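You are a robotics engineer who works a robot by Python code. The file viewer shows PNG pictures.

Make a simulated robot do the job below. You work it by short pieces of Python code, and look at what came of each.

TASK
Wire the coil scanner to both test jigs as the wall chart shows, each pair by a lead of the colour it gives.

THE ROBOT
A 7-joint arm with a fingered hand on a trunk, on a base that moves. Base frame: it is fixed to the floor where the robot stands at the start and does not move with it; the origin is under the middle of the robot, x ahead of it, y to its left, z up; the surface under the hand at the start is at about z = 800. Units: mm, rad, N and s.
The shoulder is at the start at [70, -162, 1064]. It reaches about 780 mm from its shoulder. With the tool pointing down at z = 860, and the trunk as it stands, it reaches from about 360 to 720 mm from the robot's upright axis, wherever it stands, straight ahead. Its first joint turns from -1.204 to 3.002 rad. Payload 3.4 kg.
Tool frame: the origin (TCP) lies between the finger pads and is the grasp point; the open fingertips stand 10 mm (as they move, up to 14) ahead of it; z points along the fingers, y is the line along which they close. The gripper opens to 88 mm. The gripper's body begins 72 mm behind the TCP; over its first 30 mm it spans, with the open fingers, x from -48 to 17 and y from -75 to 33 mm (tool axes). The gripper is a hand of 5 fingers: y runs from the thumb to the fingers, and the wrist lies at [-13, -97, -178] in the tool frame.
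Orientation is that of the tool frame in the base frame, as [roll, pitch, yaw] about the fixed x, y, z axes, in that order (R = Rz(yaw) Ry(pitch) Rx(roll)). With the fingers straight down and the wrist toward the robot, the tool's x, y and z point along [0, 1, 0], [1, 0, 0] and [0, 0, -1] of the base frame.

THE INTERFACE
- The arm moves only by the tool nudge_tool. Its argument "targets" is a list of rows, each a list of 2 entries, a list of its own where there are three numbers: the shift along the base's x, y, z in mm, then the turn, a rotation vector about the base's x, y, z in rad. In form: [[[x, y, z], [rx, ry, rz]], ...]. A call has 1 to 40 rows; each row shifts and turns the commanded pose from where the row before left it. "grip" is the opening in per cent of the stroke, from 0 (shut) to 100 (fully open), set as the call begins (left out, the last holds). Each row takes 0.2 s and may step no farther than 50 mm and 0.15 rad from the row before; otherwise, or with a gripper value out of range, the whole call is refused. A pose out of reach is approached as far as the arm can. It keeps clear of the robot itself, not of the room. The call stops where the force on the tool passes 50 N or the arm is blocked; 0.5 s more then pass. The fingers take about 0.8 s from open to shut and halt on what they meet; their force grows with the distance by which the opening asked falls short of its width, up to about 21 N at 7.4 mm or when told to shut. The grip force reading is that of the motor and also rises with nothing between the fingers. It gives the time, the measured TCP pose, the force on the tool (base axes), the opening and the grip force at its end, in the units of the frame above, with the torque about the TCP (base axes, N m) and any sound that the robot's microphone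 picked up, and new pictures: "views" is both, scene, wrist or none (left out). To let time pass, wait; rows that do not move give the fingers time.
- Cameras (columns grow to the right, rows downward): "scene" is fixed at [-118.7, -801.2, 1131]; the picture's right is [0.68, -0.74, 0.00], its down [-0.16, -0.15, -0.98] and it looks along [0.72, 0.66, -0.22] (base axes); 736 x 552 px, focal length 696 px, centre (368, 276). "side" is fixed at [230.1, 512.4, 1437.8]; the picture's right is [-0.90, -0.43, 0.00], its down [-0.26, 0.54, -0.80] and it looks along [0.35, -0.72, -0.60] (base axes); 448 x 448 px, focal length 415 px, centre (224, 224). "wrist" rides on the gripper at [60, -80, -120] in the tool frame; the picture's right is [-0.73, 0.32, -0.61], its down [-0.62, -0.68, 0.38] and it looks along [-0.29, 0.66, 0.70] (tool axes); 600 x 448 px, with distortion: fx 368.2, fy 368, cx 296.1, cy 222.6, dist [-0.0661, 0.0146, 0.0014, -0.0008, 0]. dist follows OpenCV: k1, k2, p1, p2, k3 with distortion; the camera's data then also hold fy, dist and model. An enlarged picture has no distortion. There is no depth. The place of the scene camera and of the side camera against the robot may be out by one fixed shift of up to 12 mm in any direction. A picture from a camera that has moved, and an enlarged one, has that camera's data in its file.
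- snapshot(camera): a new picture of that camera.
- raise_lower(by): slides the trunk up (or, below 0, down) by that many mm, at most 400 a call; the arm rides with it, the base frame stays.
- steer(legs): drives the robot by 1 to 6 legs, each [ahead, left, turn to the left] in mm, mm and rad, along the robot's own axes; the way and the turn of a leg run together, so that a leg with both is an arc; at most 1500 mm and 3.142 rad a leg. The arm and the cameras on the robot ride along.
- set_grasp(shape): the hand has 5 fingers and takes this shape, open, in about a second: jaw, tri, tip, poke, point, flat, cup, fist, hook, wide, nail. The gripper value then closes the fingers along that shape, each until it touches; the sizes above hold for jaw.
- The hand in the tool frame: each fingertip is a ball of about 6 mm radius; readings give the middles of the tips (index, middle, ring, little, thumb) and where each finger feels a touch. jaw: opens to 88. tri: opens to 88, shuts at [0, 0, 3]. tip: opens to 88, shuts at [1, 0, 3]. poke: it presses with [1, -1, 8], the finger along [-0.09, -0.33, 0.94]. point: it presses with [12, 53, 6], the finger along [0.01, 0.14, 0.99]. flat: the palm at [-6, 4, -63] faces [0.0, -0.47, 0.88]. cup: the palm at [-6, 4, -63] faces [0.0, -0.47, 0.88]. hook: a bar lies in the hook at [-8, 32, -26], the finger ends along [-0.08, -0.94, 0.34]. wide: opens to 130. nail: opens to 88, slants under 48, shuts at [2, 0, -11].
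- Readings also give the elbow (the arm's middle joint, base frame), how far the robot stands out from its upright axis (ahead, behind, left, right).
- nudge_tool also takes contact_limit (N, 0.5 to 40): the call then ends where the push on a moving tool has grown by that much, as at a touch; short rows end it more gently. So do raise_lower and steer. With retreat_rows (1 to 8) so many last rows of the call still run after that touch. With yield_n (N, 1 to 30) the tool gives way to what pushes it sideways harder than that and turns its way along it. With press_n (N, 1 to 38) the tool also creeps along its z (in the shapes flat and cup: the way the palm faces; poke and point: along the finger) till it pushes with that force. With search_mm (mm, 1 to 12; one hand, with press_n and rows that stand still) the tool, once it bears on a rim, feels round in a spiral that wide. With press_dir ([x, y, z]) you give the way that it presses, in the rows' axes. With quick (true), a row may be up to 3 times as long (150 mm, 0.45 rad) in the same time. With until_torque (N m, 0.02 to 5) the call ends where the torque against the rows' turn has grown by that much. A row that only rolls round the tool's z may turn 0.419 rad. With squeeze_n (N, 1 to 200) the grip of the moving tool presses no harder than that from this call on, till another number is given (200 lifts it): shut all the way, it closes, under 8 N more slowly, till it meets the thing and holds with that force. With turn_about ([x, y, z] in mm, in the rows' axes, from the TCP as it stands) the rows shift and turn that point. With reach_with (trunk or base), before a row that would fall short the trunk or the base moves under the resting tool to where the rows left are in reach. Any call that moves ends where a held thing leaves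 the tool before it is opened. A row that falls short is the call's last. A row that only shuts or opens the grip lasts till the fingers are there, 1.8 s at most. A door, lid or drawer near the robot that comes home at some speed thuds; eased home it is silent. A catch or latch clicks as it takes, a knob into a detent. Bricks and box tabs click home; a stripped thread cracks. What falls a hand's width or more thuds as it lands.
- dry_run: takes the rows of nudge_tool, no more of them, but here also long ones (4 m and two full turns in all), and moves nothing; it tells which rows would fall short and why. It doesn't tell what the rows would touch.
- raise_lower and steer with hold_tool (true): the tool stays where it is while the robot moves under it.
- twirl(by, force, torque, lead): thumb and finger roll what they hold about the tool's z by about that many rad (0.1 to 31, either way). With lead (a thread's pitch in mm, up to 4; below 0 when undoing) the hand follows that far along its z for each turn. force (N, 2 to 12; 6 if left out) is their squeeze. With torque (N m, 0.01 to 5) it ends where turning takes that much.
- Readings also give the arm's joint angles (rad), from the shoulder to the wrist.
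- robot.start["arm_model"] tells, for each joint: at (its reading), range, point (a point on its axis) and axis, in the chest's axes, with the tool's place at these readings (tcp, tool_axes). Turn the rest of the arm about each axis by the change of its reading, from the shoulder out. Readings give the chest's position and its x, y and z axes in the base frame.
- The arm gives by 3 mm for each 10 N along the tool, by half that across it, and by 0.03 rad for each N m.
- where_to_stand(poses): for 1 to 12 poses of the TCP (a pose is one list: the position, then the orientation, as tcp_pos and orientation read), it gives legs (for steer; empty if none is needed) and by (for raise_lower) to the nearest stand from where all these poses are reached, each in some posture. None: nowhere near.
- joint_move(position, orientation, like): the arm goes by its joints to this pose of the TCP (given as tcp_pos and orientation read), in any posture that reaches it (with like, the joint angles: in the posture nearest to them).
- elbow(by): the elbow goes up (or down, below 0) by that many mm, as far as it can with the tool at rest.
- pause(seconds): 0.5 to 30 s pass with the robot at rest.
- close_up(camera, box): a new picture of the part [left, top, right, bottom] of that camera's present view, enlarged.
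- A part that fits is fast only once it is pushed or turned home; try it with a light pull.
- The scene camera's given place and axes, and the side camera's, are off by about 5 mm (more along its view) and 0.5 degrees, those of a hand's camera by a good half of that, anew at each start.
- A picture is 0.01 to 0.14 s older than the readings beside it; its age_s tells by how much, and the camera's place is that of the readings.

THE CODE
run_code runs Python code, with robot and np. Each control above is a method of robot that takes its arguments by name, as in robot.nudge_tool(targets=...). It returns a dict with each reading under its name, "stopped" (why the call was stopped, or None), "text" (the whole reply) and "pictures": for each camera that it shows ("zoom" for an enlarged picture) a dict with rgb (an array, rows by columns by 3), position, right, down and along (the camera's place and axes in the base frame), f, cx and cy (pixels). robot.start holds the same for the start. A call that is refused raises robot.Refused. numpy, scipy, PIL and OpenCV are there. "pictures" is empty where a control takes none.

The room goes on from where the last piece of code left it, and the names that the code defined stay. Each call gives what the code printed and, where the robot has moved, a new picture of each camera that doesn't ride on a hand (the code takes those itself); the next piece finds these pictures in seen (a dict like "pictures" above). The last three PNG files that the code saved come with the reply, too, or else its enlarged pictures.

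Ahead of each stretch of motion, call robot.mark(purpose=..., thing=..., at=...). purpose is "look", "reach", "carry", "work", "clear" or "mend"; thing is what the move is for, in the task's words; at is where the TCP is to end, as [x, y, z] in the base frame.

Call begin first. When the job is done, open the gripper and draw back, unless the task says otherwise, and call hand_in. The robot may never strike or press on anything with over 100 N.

Request:
begin()

```text
The code runs in /workdir/runs/start0.
time: 0.0
tcp_pos: [454.1, -47.0, 1136.0]
orientation: [3.141, -0.001, 1.571]
wrist_force: [0.1, -0.6, 0.3]
ft_torque: [-0.03, -0.02, 0.01]
finger_gap: 87.7
gripper_force: 0.0
shape: jaw
fingertips: [[5.2, 48.9, 2.5], [-8.4, 50.2, 3.0], [-23.2, 50.0, 0.4], [-36.0, 48.0, -16.1], [0.8, -51.0, 0.5]]
joint angles: [2.485, 0.531, -1.833, 1.831, 1.765, -1.396, 1.251]
elbow: [247.3, -296.5, 1282.7]
trunk travel left (down, up): [-550.0, 390.0]
robot x, y, heading: [-2.1, 0.3, -0.001]
stands out: [518.0, 261.0, 261.0, 361.0]
chest position: [0.2, -0.9, 1064.6]
chest axes: [[1.0, 0.0, -0.0006], [0.0, 1.0, 0.0013], [0.0006, -0.0013, 1.0]]
at 0 s; pictures: scene, side
```

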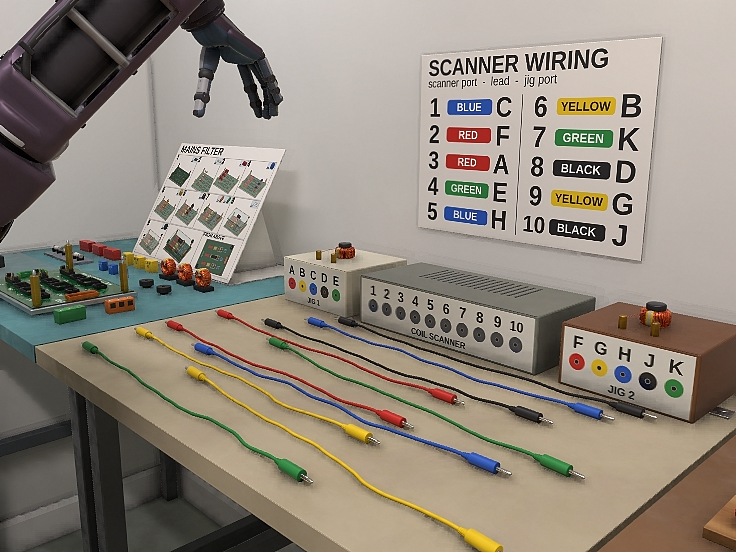

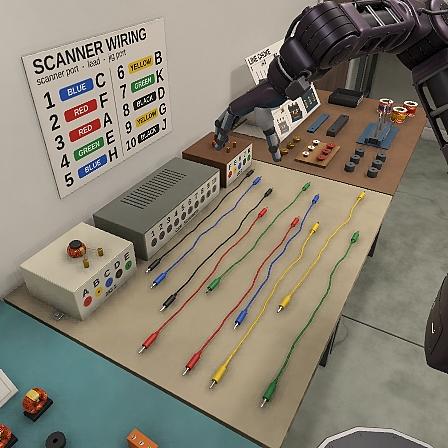

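```python
import numpy as np, cv2
from PIL import Image
print(robot.start.keys())
for k,v in robot.start.items():
    if k not in ('pictures','text'): print(k, v)
for k,p in robot.start['pictures'].items():
    print(k,{a:b for a,b in p.items() if a!='rgb'})
r=robot.close_up(camera='scene',box=[400,20,680,280]); Image.fromarray(r['pictures']['zoom']['rgb']).save('chart.png')
print({a:b for a,b in r['pictures']['zoom'].items() if a!='rgb'}, r['pictures']['zoom']['rgb'].shape)
r=robot.close_up(camera='scene',box=[270,230,550,390]); Image.fromarray(r['pictures']['zoom']['rgb']).save('p1.png')
r=robot.snapshot(camera='wrist'); Image.fromarray(r['pictures']['wrist']['rgb']).save('w.png')
print({a:b for a,b in r['pictures']['wrist'].items() if a!='rgb'})
```

```text
dict_keys(['stopped', 'text', 'time', 'tcp_pos', 'orientation', 'wrist_force', 'ft_torque', 'finger_gap', 'gripper_force', 'shape', 'fingertips', 'joint angles', 'elbow', 'trunk travel left (down, up)', 'robot x, y, heading', 'stands out', 'chest position', 'chest axes', 'pictures', 'arm_model'])
stopped None
time 0.0
tcp_pos [454.1, -47.0, 1136.0]
orientation [3.141, -0.001, 1.571]
wrist_force [0.1, -0.6, 0.3]
ft_torque [-0.03, -0.02, 0.01]
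finger_gap 87.7
gripper_force 0.0
shape jaw
fingertips [[5.2, 48.9, 2.5], [-8.4, 50.2, 3.0], [-23.2, 50.0, 0.4], [-36.0, 48.0, -16.1], [0.8, -51.0, 0.5]]
joint angles [2.485, 0.531, -1.833, 1.831, 1.765, -1.396, 1.251]
elbow [247.3, -296.5, 1282.7]
trunk travel left (down, up) [-550.0, 390.0]
robot x, y, heading [-2.1, 0.3, -0.001]
stands out [518.0, 261.0, 261.0, 361.0]
chest position [0.2, -0.9, 1064.6]
chest axes [[1.0, 0.0, -0.0006], [0.0, 1.0, 0.0013], [0.0006, -0.0013, 1.0]]
arm_model {'at': [2.48517, 0.53075, -1.83207, 1.83033, 1.7654, -1.39609, 1.2521], 'range': [[-1.15192, 2.96706], [-0.40143, 2.56563], [-2.56563, 2.56563], [0.03491, 2.51327], [-2.86234, 2.86234], [-1.41372, 1.41372], [-3.00197, 3.00197]], 'point': [[69.4, -93.7, 0.2], [69.4, -160.3, 0.3], [118.2, -207.1, 63.7], [246.2, -292.6, 218.1], [293.8, -222.3, 242.5], [356.1, -56.3, 250.6], [389.2, -56.4, 206.7]], 'axis': [[0.0, -1.0, 0.0013], [0.7925, -0.0008, -0.6099], [0.526, -0.5053, 0.6841], [-0.6859, 0.2236, 0.6925], [0.3511, 0.9352, 0.0457], [0.758, -0.3126, 0.5725], [0.6024, -0.0012, -0.7982]], 'slides': [False, False, False, False, False, False, False], 'tcp': [453.1, -44.0, 72.8], 'tool_axes': [[0.0001, 1.0, -0.0014], [1.0, -0.0001, 0.0007], [0.0007, -0.0014, -1.0]]}
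scene {'position': array([-118.7, -801.2, 1131. ]), 'right': array([ 0.6762, -0.7367,  0.    ]), 'down': array([-0.159 , -0.146 , -0.9764]), 'along': array([ 0.7193,  0.6603, -0.2159]), 'f': 696.5, 'cx': 368.0, 'cy': 276.0, 'age_s': 0.038}
wrist {'position': array([ 375.1,   12.3, 1255.6]), 'right': array([ 0.3228, -0.7265,  0.6065]), 'down': array([-0.6809, -0.6234, -0.3843]), 'along': array([ 0.6573, -0.289 , -0.696 ]), 'f': 368.2, 'cx': 296.1, 'cy': 222.6, 'fy': 368.0, 'dist': array([-0.0661,  0.0146,  0.0014, -0.0008,  0.    ]), 'model': 'radial', 'age_s': 0.048}
side {'position': array([ 230.1,  512.4, 1437.8]), 'right': array([-0.901 , -0.4338,  0.    ]), 'down': array([-0.2592,  0.5384, -0.8018]), 'along': array([ 0.3479, -0.7224, -0.5975]), 'f': 414.6, 'cx': 224.0, 'cy': 224.0, 'age_s': 0.034}
{'position': array([-118.7, -801.2, 1131. ]), 'right': array([ 0.6762, -0.7367,  0.    ]), 'down': array([-0.159 , -0.146 , -0.9764]), 'along': array([ 0.7193,  0.6603, -0.2159]), 'f': 1478.8, 'cx': 2.8, 'cy': 543.5, 'age_s': 0.038} (552, 736, 3)
{'position': array([ 375.1,   12.3, 1255.6]), 'right': array([ 0.3228, -0.7265,  0.6065]), 'down': array([-0.6809, -0.6234, -0.3843]), 'along': array([ 0.6573, -0.289 , -0.696 ]), 'f': 368.2, 'cx': 296.1, 'cy': 222.6, 'fy': 368.0, 'dist': array([-0.0661,  0.0146,  0.0014, -0.0008,  0.    ]), 'model': 'radial', 'age_s': 0.048}
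at 0 s; pictures: chart.png, p1.png, w.png
```

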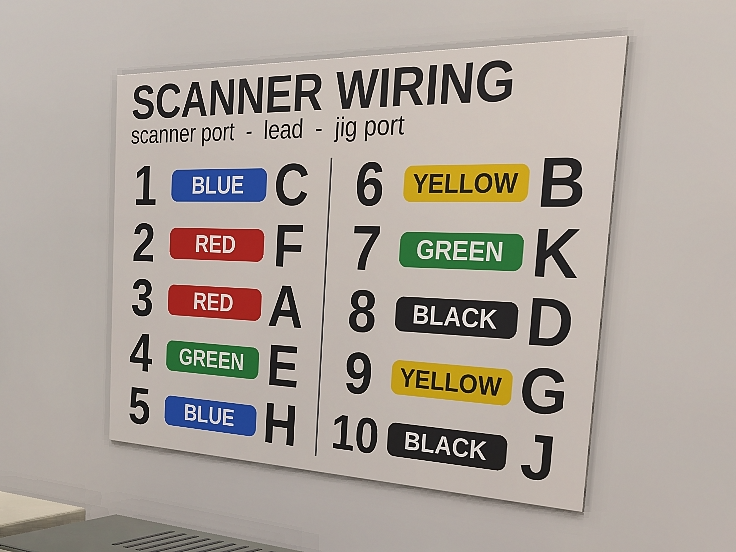

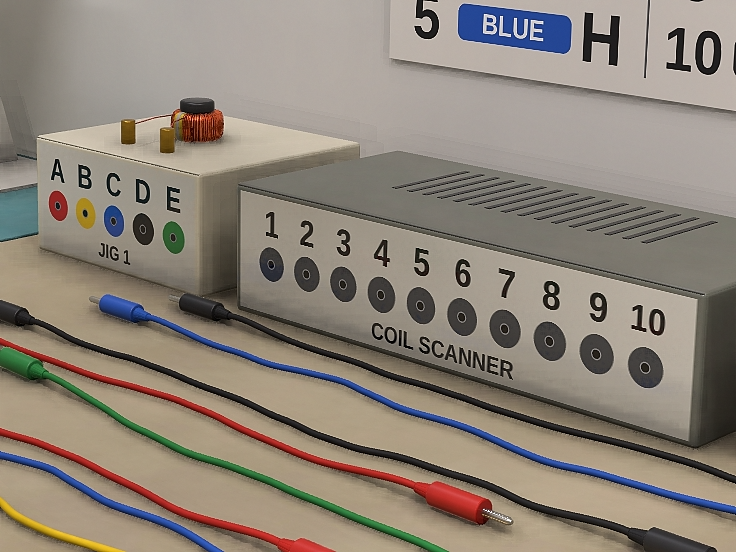

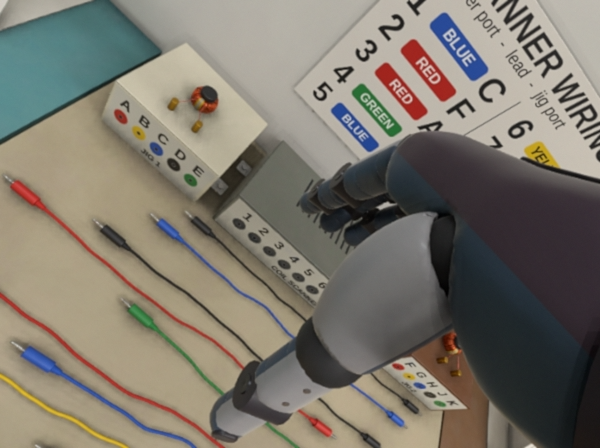

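```python
Z={}
def zoom(cam,box,name=None,save=True):
    r=robot.close_up(camera=cam,box=list(box)); p=r['pictures']['zoom']
    if name:
        Z[name]=p
        if save: Image.fromarray(p['rgb']).save(name+'.png')
    return p
zoom('side',[60,130,280,350],'s1')
zoom('side',[120,160,380,420],'s2')
zoom('scene',[520,280,736,442],'s3')
for k in Z: print(k,Z[k]['rgb'].shape,Z[k]['f'],Z[k]['cx'],Z[k]['cy'])
```

```text
s1 (448, 448, 3) 844.2 334.0 191.4
s2 (448, 448, 3) 714.3 179.2 110.3
s3 (552, 736, 3) 2373.4 -517.9 -13.6
at 0 s; pictures: s1.png, s2.png, s3.png
```

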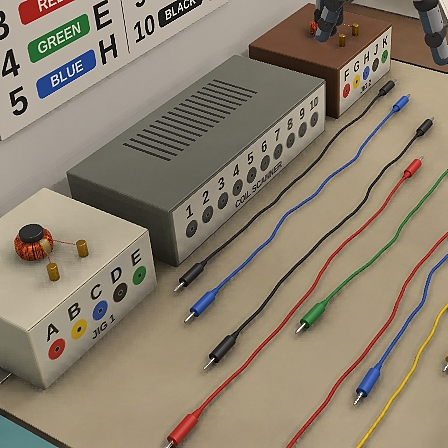

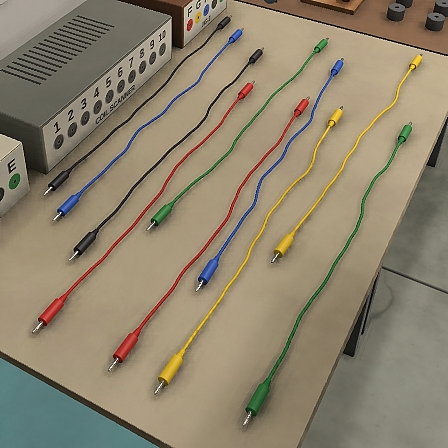

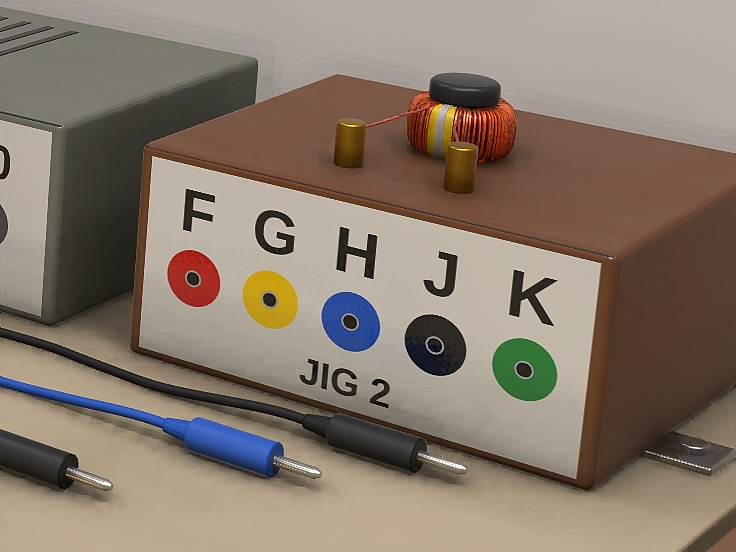

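```python
zoom('scene',[272,235,395,327],'j1')
zoom('scene',[355,265,545,380],'sc')
zoom('scene',[555,320,705,432],'j2')
for k in ['j1','sc','j2']: print(k,Z[k]['rgb'].shape,Z[k]['f'],Z[k]['cx'],Z[k]['cy'])
```

```text
j1 (552, 736, 3) 4167.8 574.4 246.1
sc (552, 736, 3) 2698.1 50.4 95.9
j2 (552, 736, 3) 3417.6 -917.5 -214.7
at 0 s; pictures: j1.png, sc.png, j2.png
```

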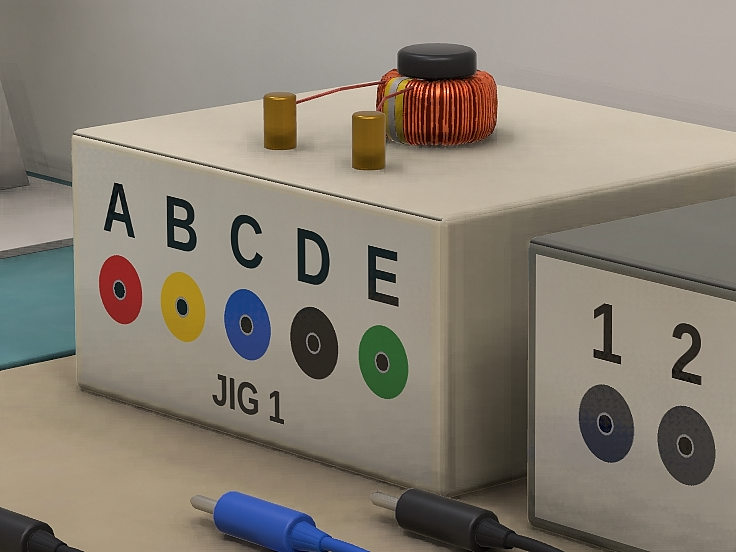

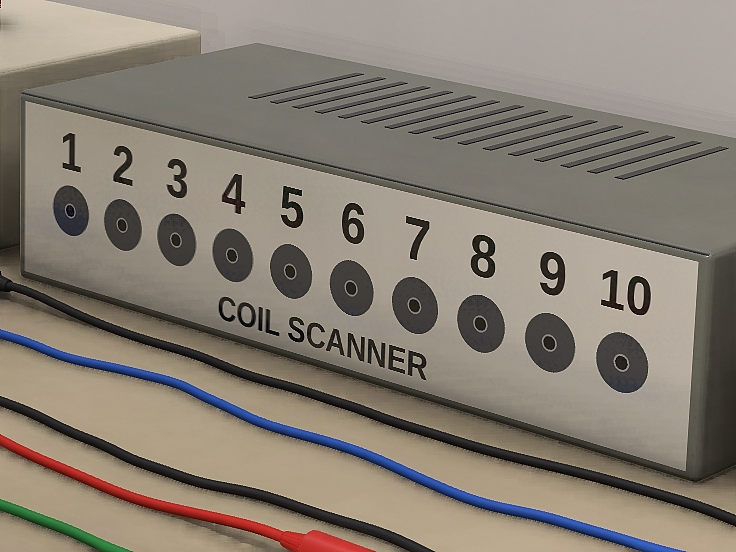

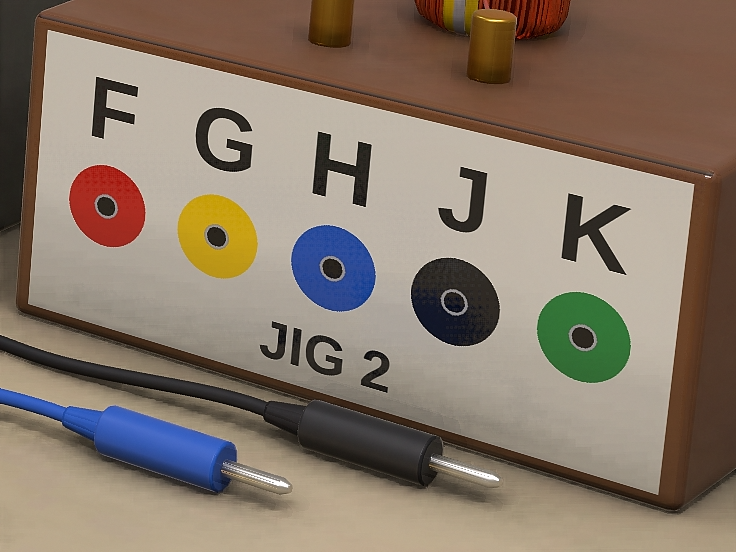

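```python
zoom('side',[68,245,148,325],'sj1')
zoom('side',[138,170,228,260],'ssc')
zoom('side',[195,125,270,200],'sj2')
for k in ['sj1','ssc','sj2']: print(k,Z[k]['rgb'].shape,Z[k]['f'],Z[k]['cx'],Z[k]['cy'])
```

```text
sj1 (448, 448, 3) 2321.6 873.6 -117.6
ssc (448, 448, 3) 2063.6 428.1 268.8
sj2 (448, 448, 3) 2476.4 173.2 591.4
at 0 s; pictures: sj1.png, ssc.png, sj2.png
```

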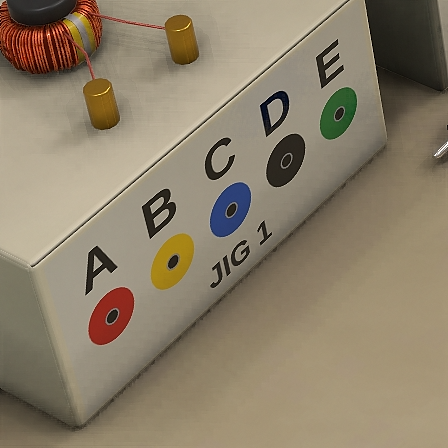

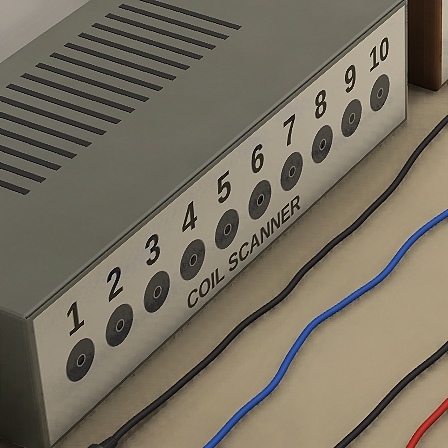

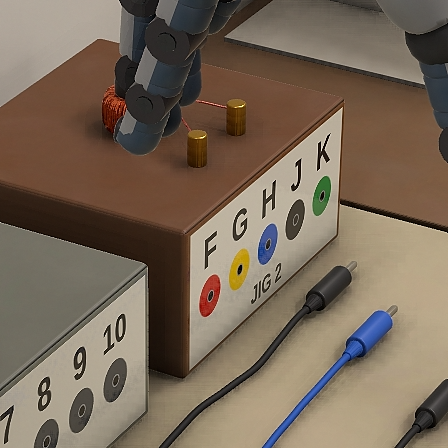

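```python
def ray(p,u,v):
    if 'dist' in p and p['dist'] is not None and np.any(p['dist']):
        K=np.array([[p['f'],0,p['cx']],[0,p.get('fy',p['f']),p['cy']],[0,0,1]])
        x,y=cv2.undistortPoints(np.array([[[u,v]]],float),K,np.array(p['dist']))[0,0]
    else:
        x=(u-p['cx'])/p['f']; y=(v-p['cy'])/p['f']
    d=np.array(p['along'])+x*np.array(p['right'])+y*np.array(p['down'])
    return np.array(p['position'],float), d/np.linalg.norm(d)
def tri(rays):
    A=np.zeros((3,3));b=np.zeros(3)
    for o,d in rays:
        M=np.eye(3)-np.outer(d,d);A+=M;b+=M@o
    X=np.linalg.solve(A,b)
    return X,[np.linalg.norm(np.cross(X-o,d)) for o,d in rays]
def onz(p,u,v,z):
    o,d=ray(p,u,v); return o+d*(z-o[2])/d[2]
def proj(p,X):
    X=np.atleast_2d(X)-np.array(p['position'])
    c=np.stack([X@np.array(p['right']),X@np.array(p['down']),X@np.array(p['along'])],1)
    if 'dist' in p and p['dist'] is not None and np.any(p['dist']):
        K=np.array([[p['f'],0,p['cx']],[0,p.get('fy',p['f']),p['cy']],[0,0,1]])
        return cv2.projectPoints(c,np.zeros(3),np.zeros(3),K,np.array(p['dist']))[0][:,0]
    return np.stack([p['cx']+p['f']*c[:,0]/c[:,2],p['cy']+p['f']*c[:,1]/c[:,2]],1)
obs={}
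for n,a,b in zip('ABCDE',[(119.5,289),(182,306.5),(246,325),(313,343),(382,362)],[(112,316),(173,261.5),(231,210),(286,160.5),(339,114)]): obs[n]=[('j1',a),('sj1',b)]
for n,a,b in zip(map(str,range(1,11)),[(70.5,210.5),(122,225),(176,240),(232,255),(290,271.5),(351,288),(414,305.5),(480.5,324),(549.5,343),(621.5,362.5)],
   [(81,360),(120,325),(157.5,291.5),(193,260),(227.5,229),(260.5,199.5),(292,171),(322.5,144),(352,118),(380,92)]): obs[n]=[('sc',a),('ssc',b)]
for n,a,b in zip('FGHJK',[(106,206),(216.5,236),(332,268),(454,302),(582.5,337)],[(210,296),(240,269),(268,244),(296,219),(322,195)]): obs[n]=[('j2',a),('sj2',b)]
S0={}
for n,o in obs.items():
    X,e=tri([ray(Z[k],*uv) for k,uv in o]); S0[n]=X; print(n,X.round(1),np.round(e,1))
for nm,o in {'j1 bot R':[('j1',(446,494)),('sj1',(386,147))],'j1 botL':[('j1',(78,387)),('sj1',(80,427))],'j1 topL':[('j1',(74,133)),('sj1',(27,265))],'sc botL':[('sc',(22,275)),('ssc',(48,452))],'sc topL':[('sc',(22,94)),('ssc',(27,315))],'j2 botL':[('j2',(18,312)),('sj2',(187,377))],'j2 topL':[('j2',(38,15)),('sj2',(186,233))],'j2 topR':[('j2',(712,175)),('sj2',(343,99))]}.items():
    X,e=tri([ray(Z[k],*uv) for k,uv in o]); print(nm,X.round(1),np.round(e,1))
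```

```text
A [698.4 134.6 846.3] [2.2 2.2]
B [696.9 104.9 845.8] [2.1 2.1]
C [695.2  75.3 845.2] [2.1 2.1]
D [693.7  45.5 844.8] [1.9 1.9]
E [692.   15.7 844.4] [1.7 1.7]
1 [687.1 -74.  843.2] [1.3 1.3]
2 [ 685.3 -103.9  842.8] [1.3 1.3]
3 [ 683.6 -133.9  842.4] [1.2 1.2]
4 [ 682.  -163.7  842. ] [0.9 0.9]
5 [ 680.2 -193.8  841.6] [1. 1.]
6 [ 678.5 -223.9  841.3] [0.8 0.8]
7 [ 676.8 -253.8  841. ] [0.8 0.8]
8 [ 675.2 -284.   840.4] [0.6 0.6]
9 [ 673.3 -314.1  840. ] [0.5 0.5]
10 [ 671.7 -344.2  840. ] [0.6 0.6]
F [ 666.3 -434.3  838.6] [0.1 0.1]
G [ 664.3 -464.7  838.6] [0.1 0.1]
H [ 662.6 -494.7  838.2] [0. 0.]
J [ 660.5 -525.   838. ] [0. 0.]
K [ 658.9 -555.1  837.7] [0. 0.]
j1 bot R [692.9  -7.4 808.8] [0.6 0.6]
j1 botL [701.1 157.5 811.5] [2.9 2.9]
j1 topL [702.  158.  891.1] [2.3 2.3]
sc botL [689.3 -44.6 809.5] [1.8 1.8]
sc topL [689.7 -44.4 888.4] [1.8 1.8]
j2 botL [ 667.6 -411.9  804.3] [0.7 0.7]
j2 topL [ 668.4 -411.3  883.9] [0.2 0.2]
j2 topR [ 659.1 -578.8  881.9] [0.5 0.5]
at 0 s; pictures: none, as the robot has not moved
```

```python
zoom('scene',[70,290,370,515],'a1')
zoom('scene',[260,370,503,552],'a2')
zoom('scene',[420,370,670,552],'a3')
for k in ['a1','a2','a3']: print(k,Z[k]['rgb'].shape,Z[k]['f'],Z[k]['cx'],Z[k]['cy'])
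```

```text
a1 (552, 736, 3) 1708.8 731.1 -34.3
a2 (552, 736, 3) 2109.7 327.1 -284.0
a3 (552, 736, 3) 2050.6 -153.1 -260.5
at 0 s; pictures: a1.png, a2.png, a3.png
```

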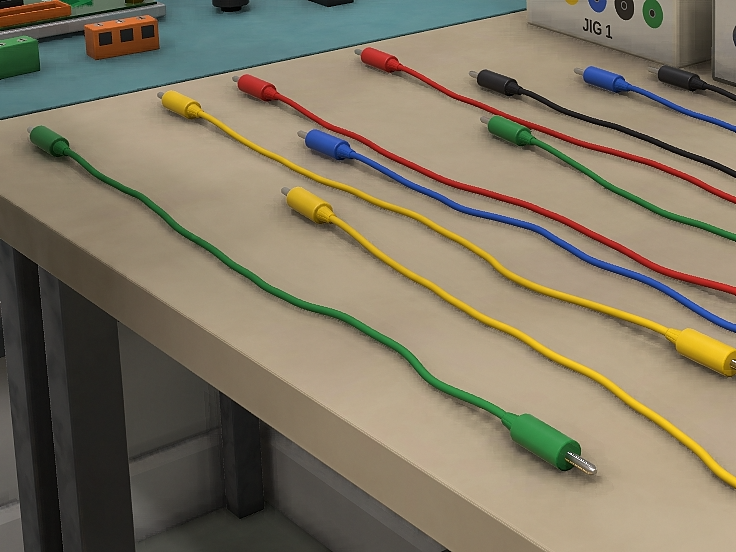

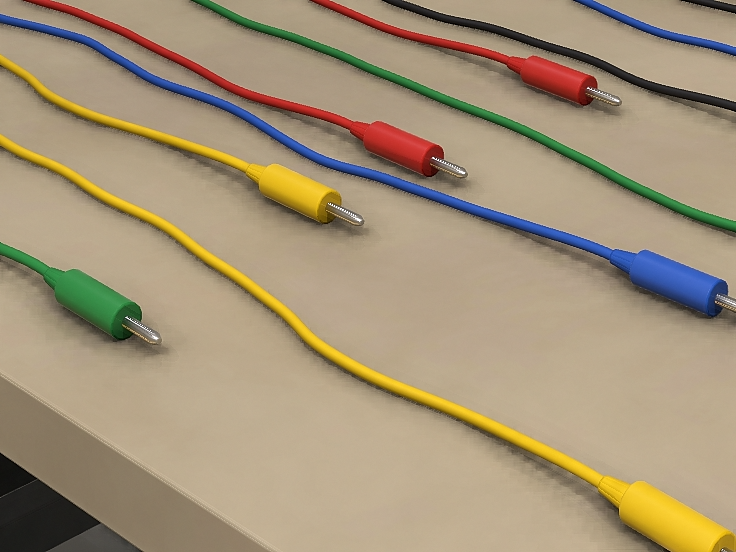

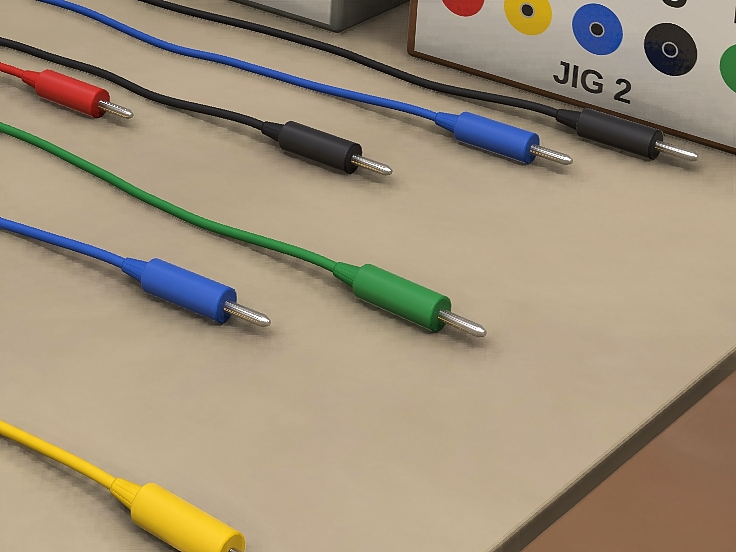

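```python
zoom('side',[130,245,260,375],'b1')
zoom('side',[170,290,300,420],'b2')
zoom('side',[235,155,375,295],'b3')
for k in ['b1','b2','b3']: print(k,Z[k]['rgb'].shape,Z[k]['f'],Z[k]['cx'],Z[k]['cy'])
```

```text
b1 (448, 448, 3) 1428.7 323.9 -72.4
b2 (448, 448, 3) 1428.7 186.1 -227.4
b3 (448, 448, 3) 1326.6 -35.2 220.8
at 0 s; pictures: b1.png, b2.png, b3.png
```

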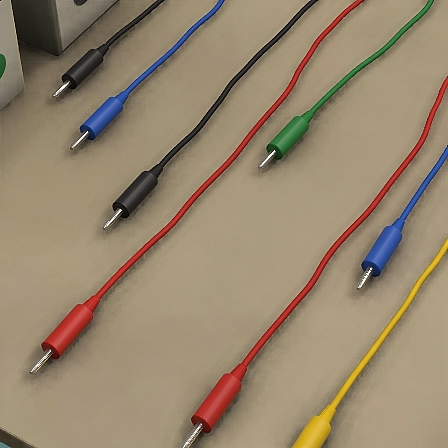

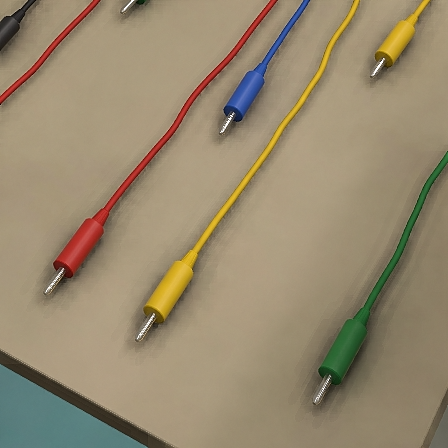

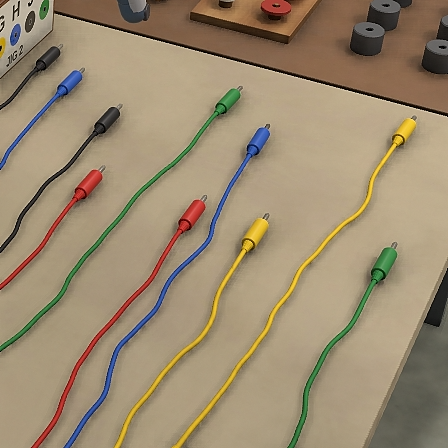

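```python
PL={ # name: (tip obs, tail obs)
'K1L':([('a1',(649,68)),('b1',(55,97))],[('a1',(706,85)),('b1',(107,46))]),
'B1L':([('a1',(574,70)),('b1',(72,149))],[('a1',(631,87)),('b1',(126,94))]),
'K2L':([('a1',(469,73)),('b1',(105,228))],[('a1',(523,92)),('b1',(161,167))]),
'R1L':([('a1',(355,51)),('b1',(32,373))],[('a1',(403,68)),('b1',(98,297))]),
'G1L':([('a1',(481,120)),('b1',(261,167))],[('a1',(536,141)),('b1',(311,113))]),
'R2L':([('a1',(233,78)),('b2',(46,293))],[('a1',(280,96)),('b2',(106,210))]),
'B2L':([('a1',(298,134)),('b2',(222,134))],[('a1',(355,155)),('b2',(264,64))]),
'Y1L':([('a1',(157,93)),('b2',(138,340))],[('a1',(204,115)),('b2',(194,252))]),
'Y2L':([('a1',(282,189)),('b2',(372,78))],[('a1',(336,220)),('b2',(417,13))]),
'G2L':([('a1',(28,128)),('b2',(316,404))],[('a1',(71,153)),('b2',(366,309))]),
'K1R':([('a3',(697,157)),('b3',(61,45))],[('a3',(557,114)),('b3',(36,70))]),
'B1R':([('a3',(571,161)),('b3',(84,69))],[('a3',(436,117)),('b3',(58,96))]),
'K2R':([('a3',(392,172)),('b3',(122,104))],[('a3',(263,126)),('b3',(96,134))]),
'R1R':([('a3',(133,116)),('b3',(103,166))],[('a3',(24,75)),('b3',(77,199))]),
'G1R':([('a3',(486,334)),('b3',(241,86))],[('a3',(334,267)),('b3',(217,114))]),
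'R2R':([('a2',(467,175)),('b3',(206,196))],[('a2',(352,126)),('b3',(181,231))]),
'B2R':([('a3',(270,323)),('b3',(268,124))],[('a3',(123,263)),('b3',(250,156))]),
'Y1R':([('a2',(364,222)),('b3',(268,213))],[('a2',(247,169)),('b3',(245,251))]),
'G2R':([('a2',(161,342)),('b3',(395,242))],[('a2',(46,272)),('b3',(375,282))]),
}
P0={}
for n,(a,b) in PL.items():
    T,e=tri([ray(Z[k],*uv) for k,uv in a]); B,e2=tri([ray(Z[k],*uv) for k,uv in b])
    P0[n]=(T,B); d=T-B
    print(n,T.round(1),B.round(1),'len',np.linalg.norm(d).round(1),'ang',np.degrees(np.arctan2(d[1],d[0])).round(1),np.round(e[0],1),np.round(e2[0],1))
def ortho(p,z,xr=(250,800),yr=(-700,300),s=1.0):
    xs=np.arange(xr[1],xr[0],-1/s); ys=np.arange(yr[1],yr[0],-1/s)
    Y,X=np.meshgrid(ys,xs)
    uv=proj(p,np.stack([X.ravel(),Y.ravel(),np.full(X.size,z)],1)).astype(np.float32).reshape(X.shape+(2,))
    return cv2.remap(p['rgb'],uv[...,0],uv[...,1],cv2.INTER_CUBIC)
o1=ortho(robot.start['pictures']['scene'],810);o2=ortho(robot.start['pictures']['side'],810)
Image.fromarray(np.vstack([o1,o2])).save('ortho.png')
```

```text
K1L [666.8  -5.8 814.2] [664.  -61.5 813.8] len 55.7 ang 87.1 1.4 1.3
B1L [630.6  28.6 814.4] [628.3 -28.  813.6] len 56.6 ang 87.8 2.3 1.4
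K2L [577.6  73.6 815.2] [575.3  17.  813.3] len 56.8 ang 87.7 3.0 2.1
R1L [557.1 173.1 816.4] [554.8 116.1 815. ] len 57.0 ang 87.7 3.6 2.8
G1L [520.7  -8.3 813.1] [515.6 -64.  812.5] len 55.9 ang 84.7 3.1 1.9
R2L [464.4 177.1 816.2] [462.4 120.7 815.1] len 56.4 ang 88.0 4.6 3.4
B2L [428.9  49.4 813.7] [428.9  -7.3 813.2] len 56.8 ang 89.9 3.8 3.2
Y1L [411.9 180.2 816.8] [410.4 123.2 814.1] len 57.1 ang 88.5 5.0 4.0
Y2L [369.3 -24.7 812.7] [362.6 -84.5 812.1] len 60.2 ang 83.6 3.5 3.4
G2L [323.8 172.6 815.7] [321.  115.4 813.4] len 57.3 ang 87.1 5.5 4.7
K1R [ 637.  -547.2  807. ] [ 639.2 -491.   808. ] len 56.2 ang -92.2 0.0 0.2
B1R [ 599.9 -513.7  807.4] [ 602.9 -457.   808.1] len 56.8 ang -93.0 0.1 0.1
K2R [ 545.3 -468.8  807.8] [ 548.2 -411.4  808.6] len 57.4 ang -92.9 0.4 0.3
R1R [ 524.3 -367.   808.3] [ 525.5 -311.1  810.1] len 55.9 ang -91.2 1.2 1.1
G1R [ 458.  -548.2  806.2] [ 463.5 -490.7  807.2] len 57.8 ang -95.5 0.7 0.3
R2R [ 433.4 -363.4  808. ] [ 435.8 -306.5  809.7] len 57.0 ang -92.4 1.1 1.6
B2R [ 417.7 -494.2  806.6] [ 417.7 -436.7  807.7] len 57.5 ang -90.1 1.0 0.8
Y1R [ 381.  -361.3  808.3] [ 383.1 -303.5  809.4] len 57.8 ang -92.1 1.7 2.1
G2R [ 281.3 -367.9  807.1] [ 284.8 -309.8  808.7] len 58.3 ang -93.5 2.5 2.5
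at 0 s; pictures: ortho.png
```

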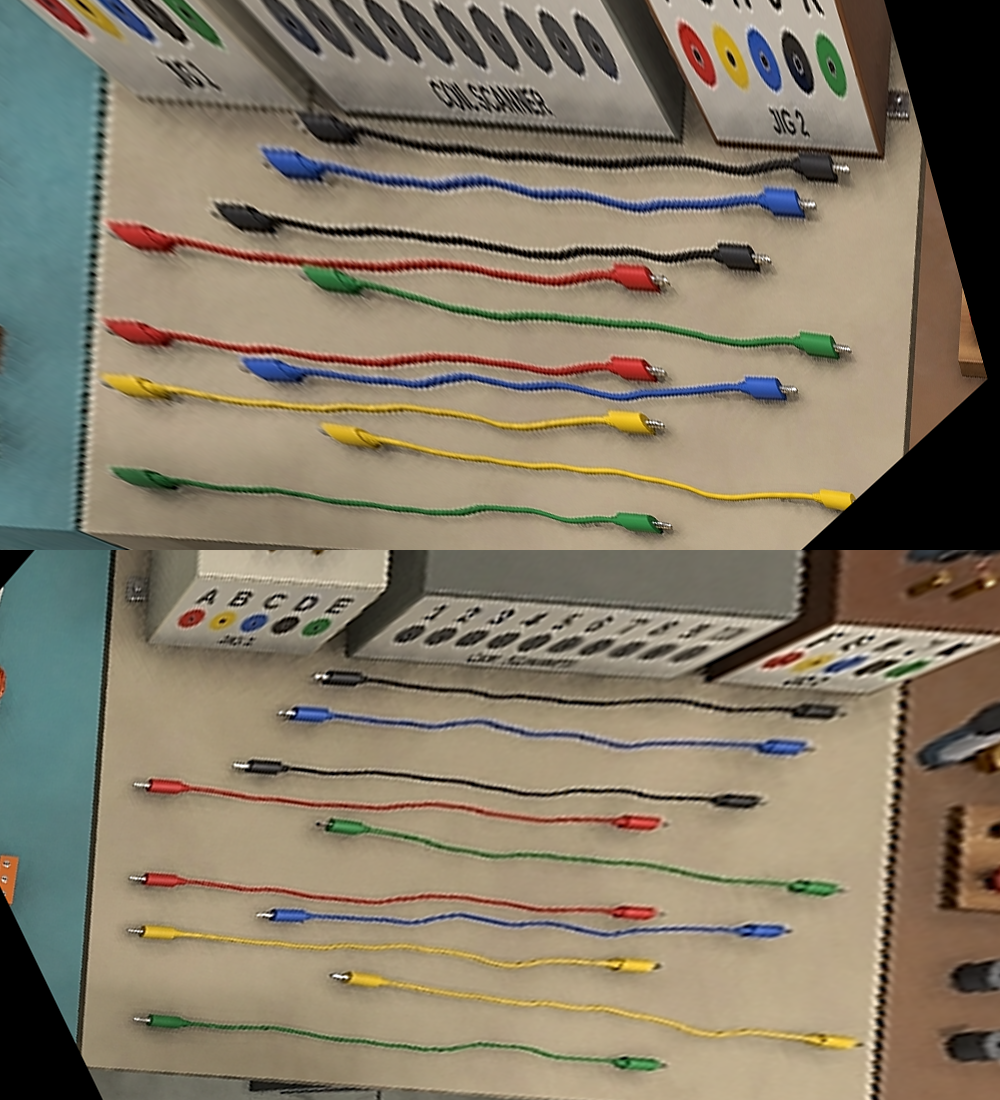

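```python
zoom('scene',[140,0,320,135],'h1')
zoom('side',[195,10,365,180],'h2')
zoom('side',[248,180,448,448],'h3')
```

```text
at 0 s; pictures: h1.png, h2.png, h3.png
```

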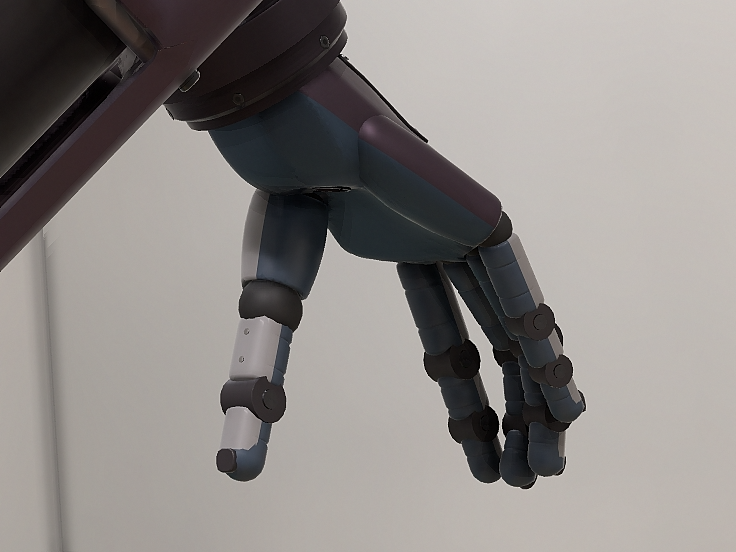

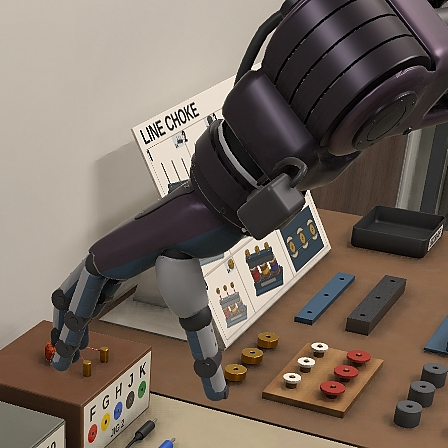

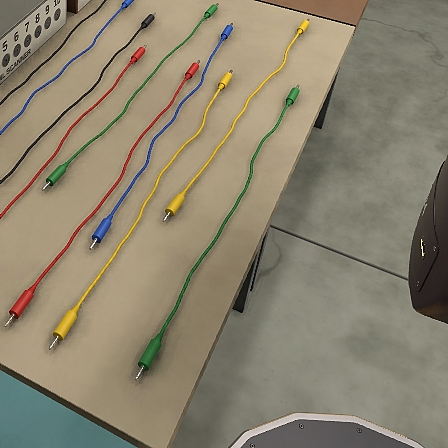

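```python
zoom('wrist',[90,85,250,205],'w1')
zoom('wrist',[140,190,340,340],'w2')
zoom('wrist',[290,325,455,448],'w3')
for k in ['w1','w2','w3']: print(k,Z[k]['rgb'].shape,{a:b for a,b in Z[k].items() if a!='rgb'})
```

```text
w1 (447, 600, 3) {'position': array([ 375.1,   12.3, 1255.6]), 'right': array([ 0.3228, -0.7265,  0.6065]), 'down': array([-0.6809, -0.6234, -0.3843]), 'along': array([ 0.6573, -0.289 , -0.696 ]), 'f': 1323.0, 'cx': 763.6, 'cy': 510.1, 'age_s': 0.048}
w2 (447, 600, 3) {'position': array([ 375.1,   12.3, 1255.6]), 'right': array([ 0.3228, -0.7265,  0.6065]), 'down': array([-0.6809, -0.6234, -0.3843]), 'along': array([ 0.6573, -0.289 , -0.696 ]), 'f': 1079.5, 'cx': 467.6, 'cy': 97.1, 'age_s': 0.048}
w3 (447, 600, 3) {'position': array([ 375.1,   12.3, 1255.6]), 'right': array([ 0.3228, -0.7265,  0.6065]), 'down': array([-0.6809, -0.6234, -0.3843]), 'along': array([ 0.6573, -0.289 , -0.696 ]), 'f': 1264.9, 'cx': 27.7, 'cy': -353.6, 'age_s': 0.048}
at 0 s; pictures: w1.png, w2.png, w3.png
```

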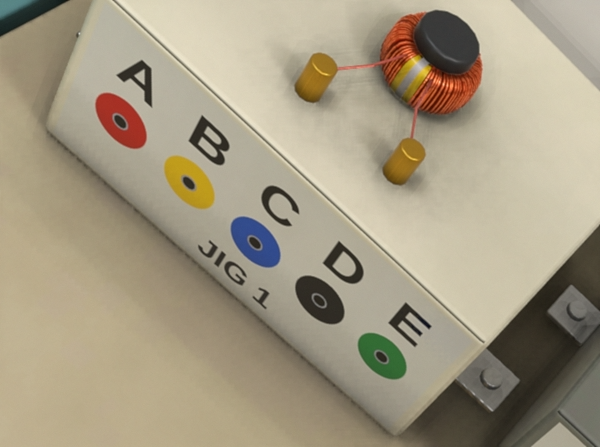

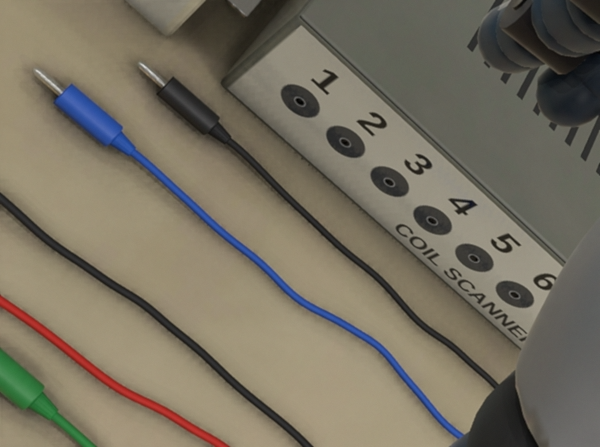

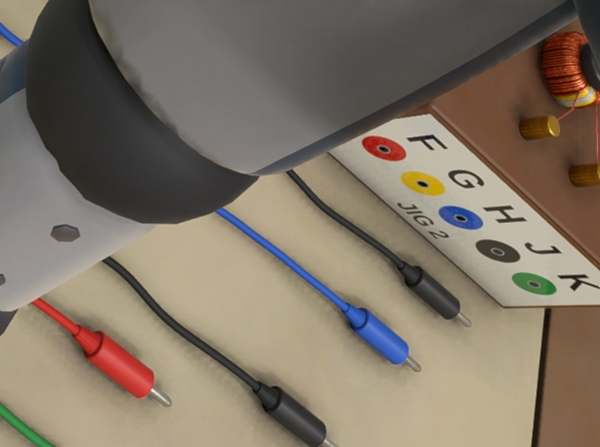

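```python
from scipy.spatial.transform import Rotation as Rot
from scipy.optimize import least_squares
def RofO(o): return Rot.from_euler('xyz',o).as_matrix()
st=robot.start
R0=RofO(st['orientation']); tips0=np.array(st['tcp_pos'])+np.array(st['fingertips'])@R0.T
def draw(p,X,name,rad=None,scale=1):
    im=np.ascontiguousarray(p['rgb'].copy())
    X=np.atleast_2d(X)
    for x,uv in zip(X,proj(p,X)):
        r=3 if rad is None else rad*p['f']/((x-np.array(p['position']))@np.array(p['along']))
        cv2.circle(im,(int(uv[0]*16),int(uv[1]*16)),int(r*16),(0,255,255),1,cv2.LINE_AA,4)
    if name: Image.fromarray(im).save(name+'.png')
    return im
zoom('scene',[180,45,302,137],'h4',False); zoom('side',[205,100,295,190],'h5',False)
draw(Z['h4'],tips0,'h4',6);draw(Z['h5'],tips0,'h5',6);draw(robot.start['pictures']['wrist'],tips0,'h6',6)
print(proj(Z['h4'],tips0),proj(Z['h5'],tips0),proj(robot.start['pictures']['wrist'],tips0))
```

```text
[[516.9920841  450.61479772]
 [560.27223949 452.85427675]
 [602.27142813 440.85067573]
 [631.39386387 363.52596546]
 [156.35351414 440.12335499]] [[ 77.90828794 235.77188615]
 [ 92.34509505 219.89099187]
 [111.92280106 195.47770658]
 [133.8188675  136.54104355]
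 [371.4633693  286.73411886]] [[309.15144363 209.73280693]
 [328.15894752 225.17768059]
 [351.17435747 241.15379564]
 [391.06468139 248.08050269]
 [231.19189689 415.99995259]]
at 0 s; pictures: h4.png, h5.png, h6.png
```

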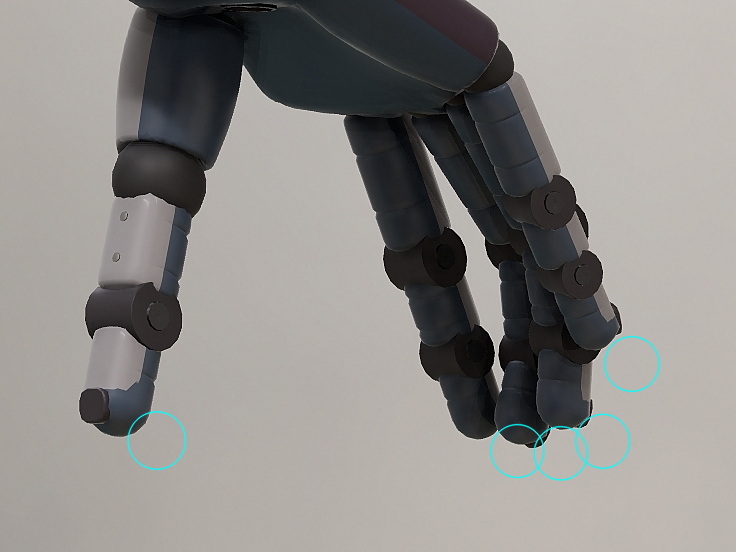

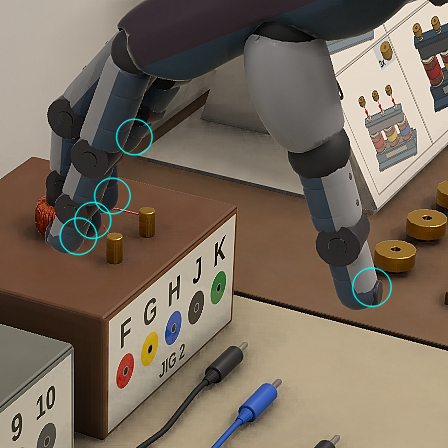

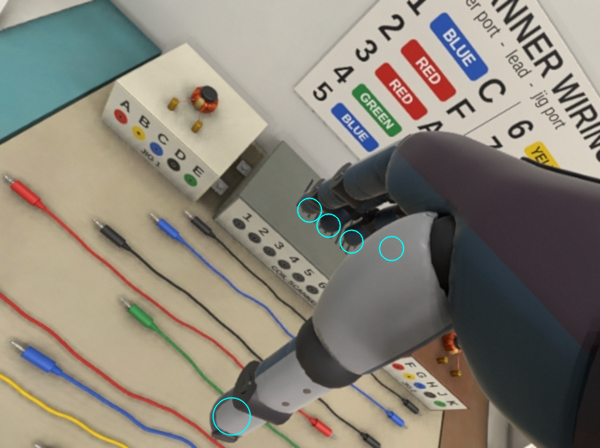

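```python
CAMOF={k:'scene' for k in ['j1','sc','j2','a1','a2','a3','h4','h1']}
CAMOF.update({k:'side' for k in ['sj1','ssc','sj2','b1','b2','b3','h5']}); CAMOF.update({k:'wrist' for k in ['w1','w2','w3']})
for n,uv in zip('ABCDE',[(120.5,121),(189,182.5),(255,242.5),(319,300),(381.5,357)]): obs[n].append(('w1',uv))
for n,uv in zip('123456',[(300,101.5),(345,142),(389.5,182),(432.5,220.5),(474,257.5),(515,294.5)]): obs[n].append(('w2',uv))
for n,uv in zip('FGHJK',[(384,149),(423,184),(460.5,218),(498,251.5),(534,284)]): obs[n].append(('w3',uv))
PL['K1L'][0].append(('w2',(139,63)));PL['K1L'][1].append(('w2',(228,139)))
PL['B1L'][0].append(('w2',(35,70)));PL['B1L'][1].append(('w2',(133,152)))
PL['K1R'][0].append(('w3',(470,325)));PL['K1R'][1].append(('w3',(399,264)))
PL['B1R'][0].append(('w3',(419,370)));PL['B1R'][1].append(('w3',(344,307)))
PL['R1R'][0].append(('w3',(170,405)));PL['R1R'][1].append(('w3',(76,330)))
FT=[('h4',(120,408),tips0[4]),('h4',(476,411),tips0[0]),('h4',(521,417),tips0[1]),('h4',(564,402),tips0[2]),('h4',(592,322),tips0[3]),('h5',(355,292),tips0[4]),('h5',(62,238),tips0[0])]
def corr(p,d):
    # d: shift (camera axes), rotation (camera axes)
    A=np.stack([p['right'],p['down'],p['along']],1).astype(float)
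    U,_,Vt=np.linalg.svd(A);A=U@Vt
    q=dict(p); q['position']=np.array(p['position'])+A@d[:3]
    A2=A@Rot.from_rotvec(d[3:]).as_matrix()
    q['right'],q['down'],q['along']=A2.T
    return q
SN=list('ABCDE')+[str(i) for i in range(1,11)]+list('FGHJK')
def sockpos(s):
    # s: x at socket1, y at socket1, z, angle, offA, offF, dx jig1, dx jig2
    t=np.array([-np.sin(s[3]),-np.cos(s[3]),0]); n=np.array([np.cos(s[3]),-np.sin(s[3]),0]); o=np.array(s[:3])
    out={}
    for i,k in enumerate('ABCDE'): out[k]=o+t*(s[4]+30*i)+n*s[6]
    for i in range(10): out[str(i+1)]=o+t*30*i
    for i,k in enumerate('FGHJK'): out[k]=o+t*(s[5]+30*i)+n*s[7]
    return out
pn=list(PL)
def unpack(x):
    D={'scene':x[0:6],'side':x[6:12],'wrist':x[12:18]}
    return D,x[18:21],x[21:29],x[29],x[30:].reshape(-1,2,2)
def res(x):
    D,sh,s,zp,pp=unpack(x); r=[]
    C={k:corr(Z[k],D[c]) for k,c in CAMOF.items()}
    S=sockpos(s)
    for n,o in obs.items():
        for k,uv in o: r+=list((proj(C[k],S[n])[0]-uv)/0.7)
    for i,n in enumerate(pn):
        for j in (0,1):
            for k,uv in PL[n][j]: r+=list((proj(C[k],[*pp[i,j],zp])[0]-uv)/2.5)
    for k,uv,X in FT: r+=list((proj(C[k],X)[0]-uv)/3)
    for c,k in (('scene','j1'),('side','sj1')):
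        A=np.stack([Z[k]['right'],Z[k]['down'],Z[k]['along']],1)
        r+=list((D[c][:3]-A.T@sh)/np.array([3,3,6])); r+=list(D[c][3:]/0.006)
    r+=list(sh/6); r+=list(D['wrist'][:3]/2); r+=list(D['wrist'][3:]/0.004)
    r+=[s[6]/1,s[7]/1]
    return np.array(r)
x0=np.r_[np.zeros(21),687,-74,840,0.057,-210,360,0,0,808,np.array([[P0[n][0][:2],P0[n][1][:2]] for n in pn]).ravel()]
sol=least_squares(res,x0,loss='soft_l1',x_scale='jac')
D,sh,s,zp,pp=unpack(sol.x)
np.set_printoptions(suppress=True,precision=3,linewidth=150)
print(D,sh,s,zp,np.sqrt(np.mean(sol.fun**2)))
cov=np.linalg.inv(sol.jac.T@sol.jac);print(np.sqrt(np.diag(cov))[:30])
S=sockpos(s)
for n in SN: print(n,S[n].round(1))
P={}
for i,n in enumerate(pn):
    T=np.r_[pp[i,0],zp];B=np.r_[pp[i,1],zp];d=T-B;P[n]=(T,B)
    print(n,T.round(1),B.round(1),np.linalg.norm(d).round(1),np.degrees(np.arctan2(d[1],d[0])).round(1))
```

```text
{'scene': array([-0.79 ,  1.865,  2.189, -0.005,  0.01 , -0.004]), 'side': array([ 3.66 ,  0.523, -0.516,  0.002,  0.003, -0.003]), 'wrist': array([-0.048,  4.072,  4.76 , -0.005, -0.001, -0.   ])} [-2.163 -0.762 -0.935] [ 688.879  -86.124  836.236    0.069 -210.078  359.955    0.026   -0.041] 806.1837386412165 0.41294888290492787
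[2.755 1.243 1.403 0.001 0.003 0.001 1.975 1.221 1.358 0.001 0.003 0.002 1.308 2.01  0.782 0.004 0.003 0.002 2.732 3.16  2.388 0.945 1.042 0.58
 0.003 0.251 0.263 0.246 0.287 0.542]
A [703.3 123.5 836.2]
B [701.3  93.5 836.2]
C [699.2  63.6 836.2]
D [697.2  33.7 836.2]
E [695.1   3.7 836.2]
1 [688.9 -86.1 836.2]
2 [ 686.8 -116.1  836.2]
3 [ 684.8 -146.   836.2]
4 [ 682.7 -175.9  836.2]
5 [ 680.6 -205.8  836.2]
6 [ 678.6 -235.8  836.2]
7 [ 676.5 -265.7  836.2]
8 [ 674.4 -295.6  836.2]
9 [ 672.4 -325.6  836.2]
10 [ 670.3 -355.5  836.2]
F [ 664.1 -445.2  836.2]
G [ 662.  -475.2  836.2]
H [ 660.  -505.1  836.2]
J [ 657.9 -535.   836.2]
K [ 655.8 -564.9  836.2]
K1L [669.5 -17.6 806.2] [666.3 -72.9 806.2] 55.4 86.7
B1L [633.3  16.  806.2] [630.  -39.8 806.2] 55.9 86.6
K2L [580.2  61.6 806.2] [576.8   4.8 806.2] 56.9 86.6
R1L [560.8 161.8 806.2] [557.4 104.5 806.2] 57.4 86.7
G1L [521.6 -20.7 806.2] [515.8 -76.6 806.2] 56.2 84.1
R2L [467.1 165.6 806.2] [464.2 108.9 806.2] 56.8 87.1
B2L [429.7  37.  806.2] [429.1 -20.  806.2] 57.1 89.4
Y1L [414.2 168.5 806.2] [411.6 111.5 806.2] 57.1 87.4
Y2L [368.9 -37.5 806.2] [361.6 -97.4 806.2] 60.4 83.0
G2L [325.1 161.1 806.2] [321.5 103.8 806.2] 57.5 86.3
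K1R [ 632.9 -557.4  806.2] [ 636.6 -501.1  806.2] 56.4 -93.8
B1R [ 596.7 -523.9  806.2] [ 600.4 -467.5  806.2] 56.5 -93.8
K2R [ 542.2 -479.   806.2] [ 545.9 -422.2  806.2] 57.0 -93.8
R1R [ 520.6 -378.5  806.2] [ 524.6 -322.2  806.2] 56.5 -94.1
G1R [ 453.2 -557.6  806.2] [ 460.1 -500.5  806.2] 57.5 -96.9
R2R [ 430.2 -374.9  806.2] [ 433.5 -317.9  806.2] 57.1 -93.3
B2R [ 413.2 -504.   806.2] [ 414.5 -447.   806.2] 57.1 -91.3
Y1R [ 377.8 -372.4  806.2] [ 380.5 -315.   806.2] 57.5 -92.7
G2R [ 277.2 -379.3  806.2] [ 282.  -321.1  806.2] 58.4 -94.7
at 0 s; pictures: none, as the robot has not moved
```

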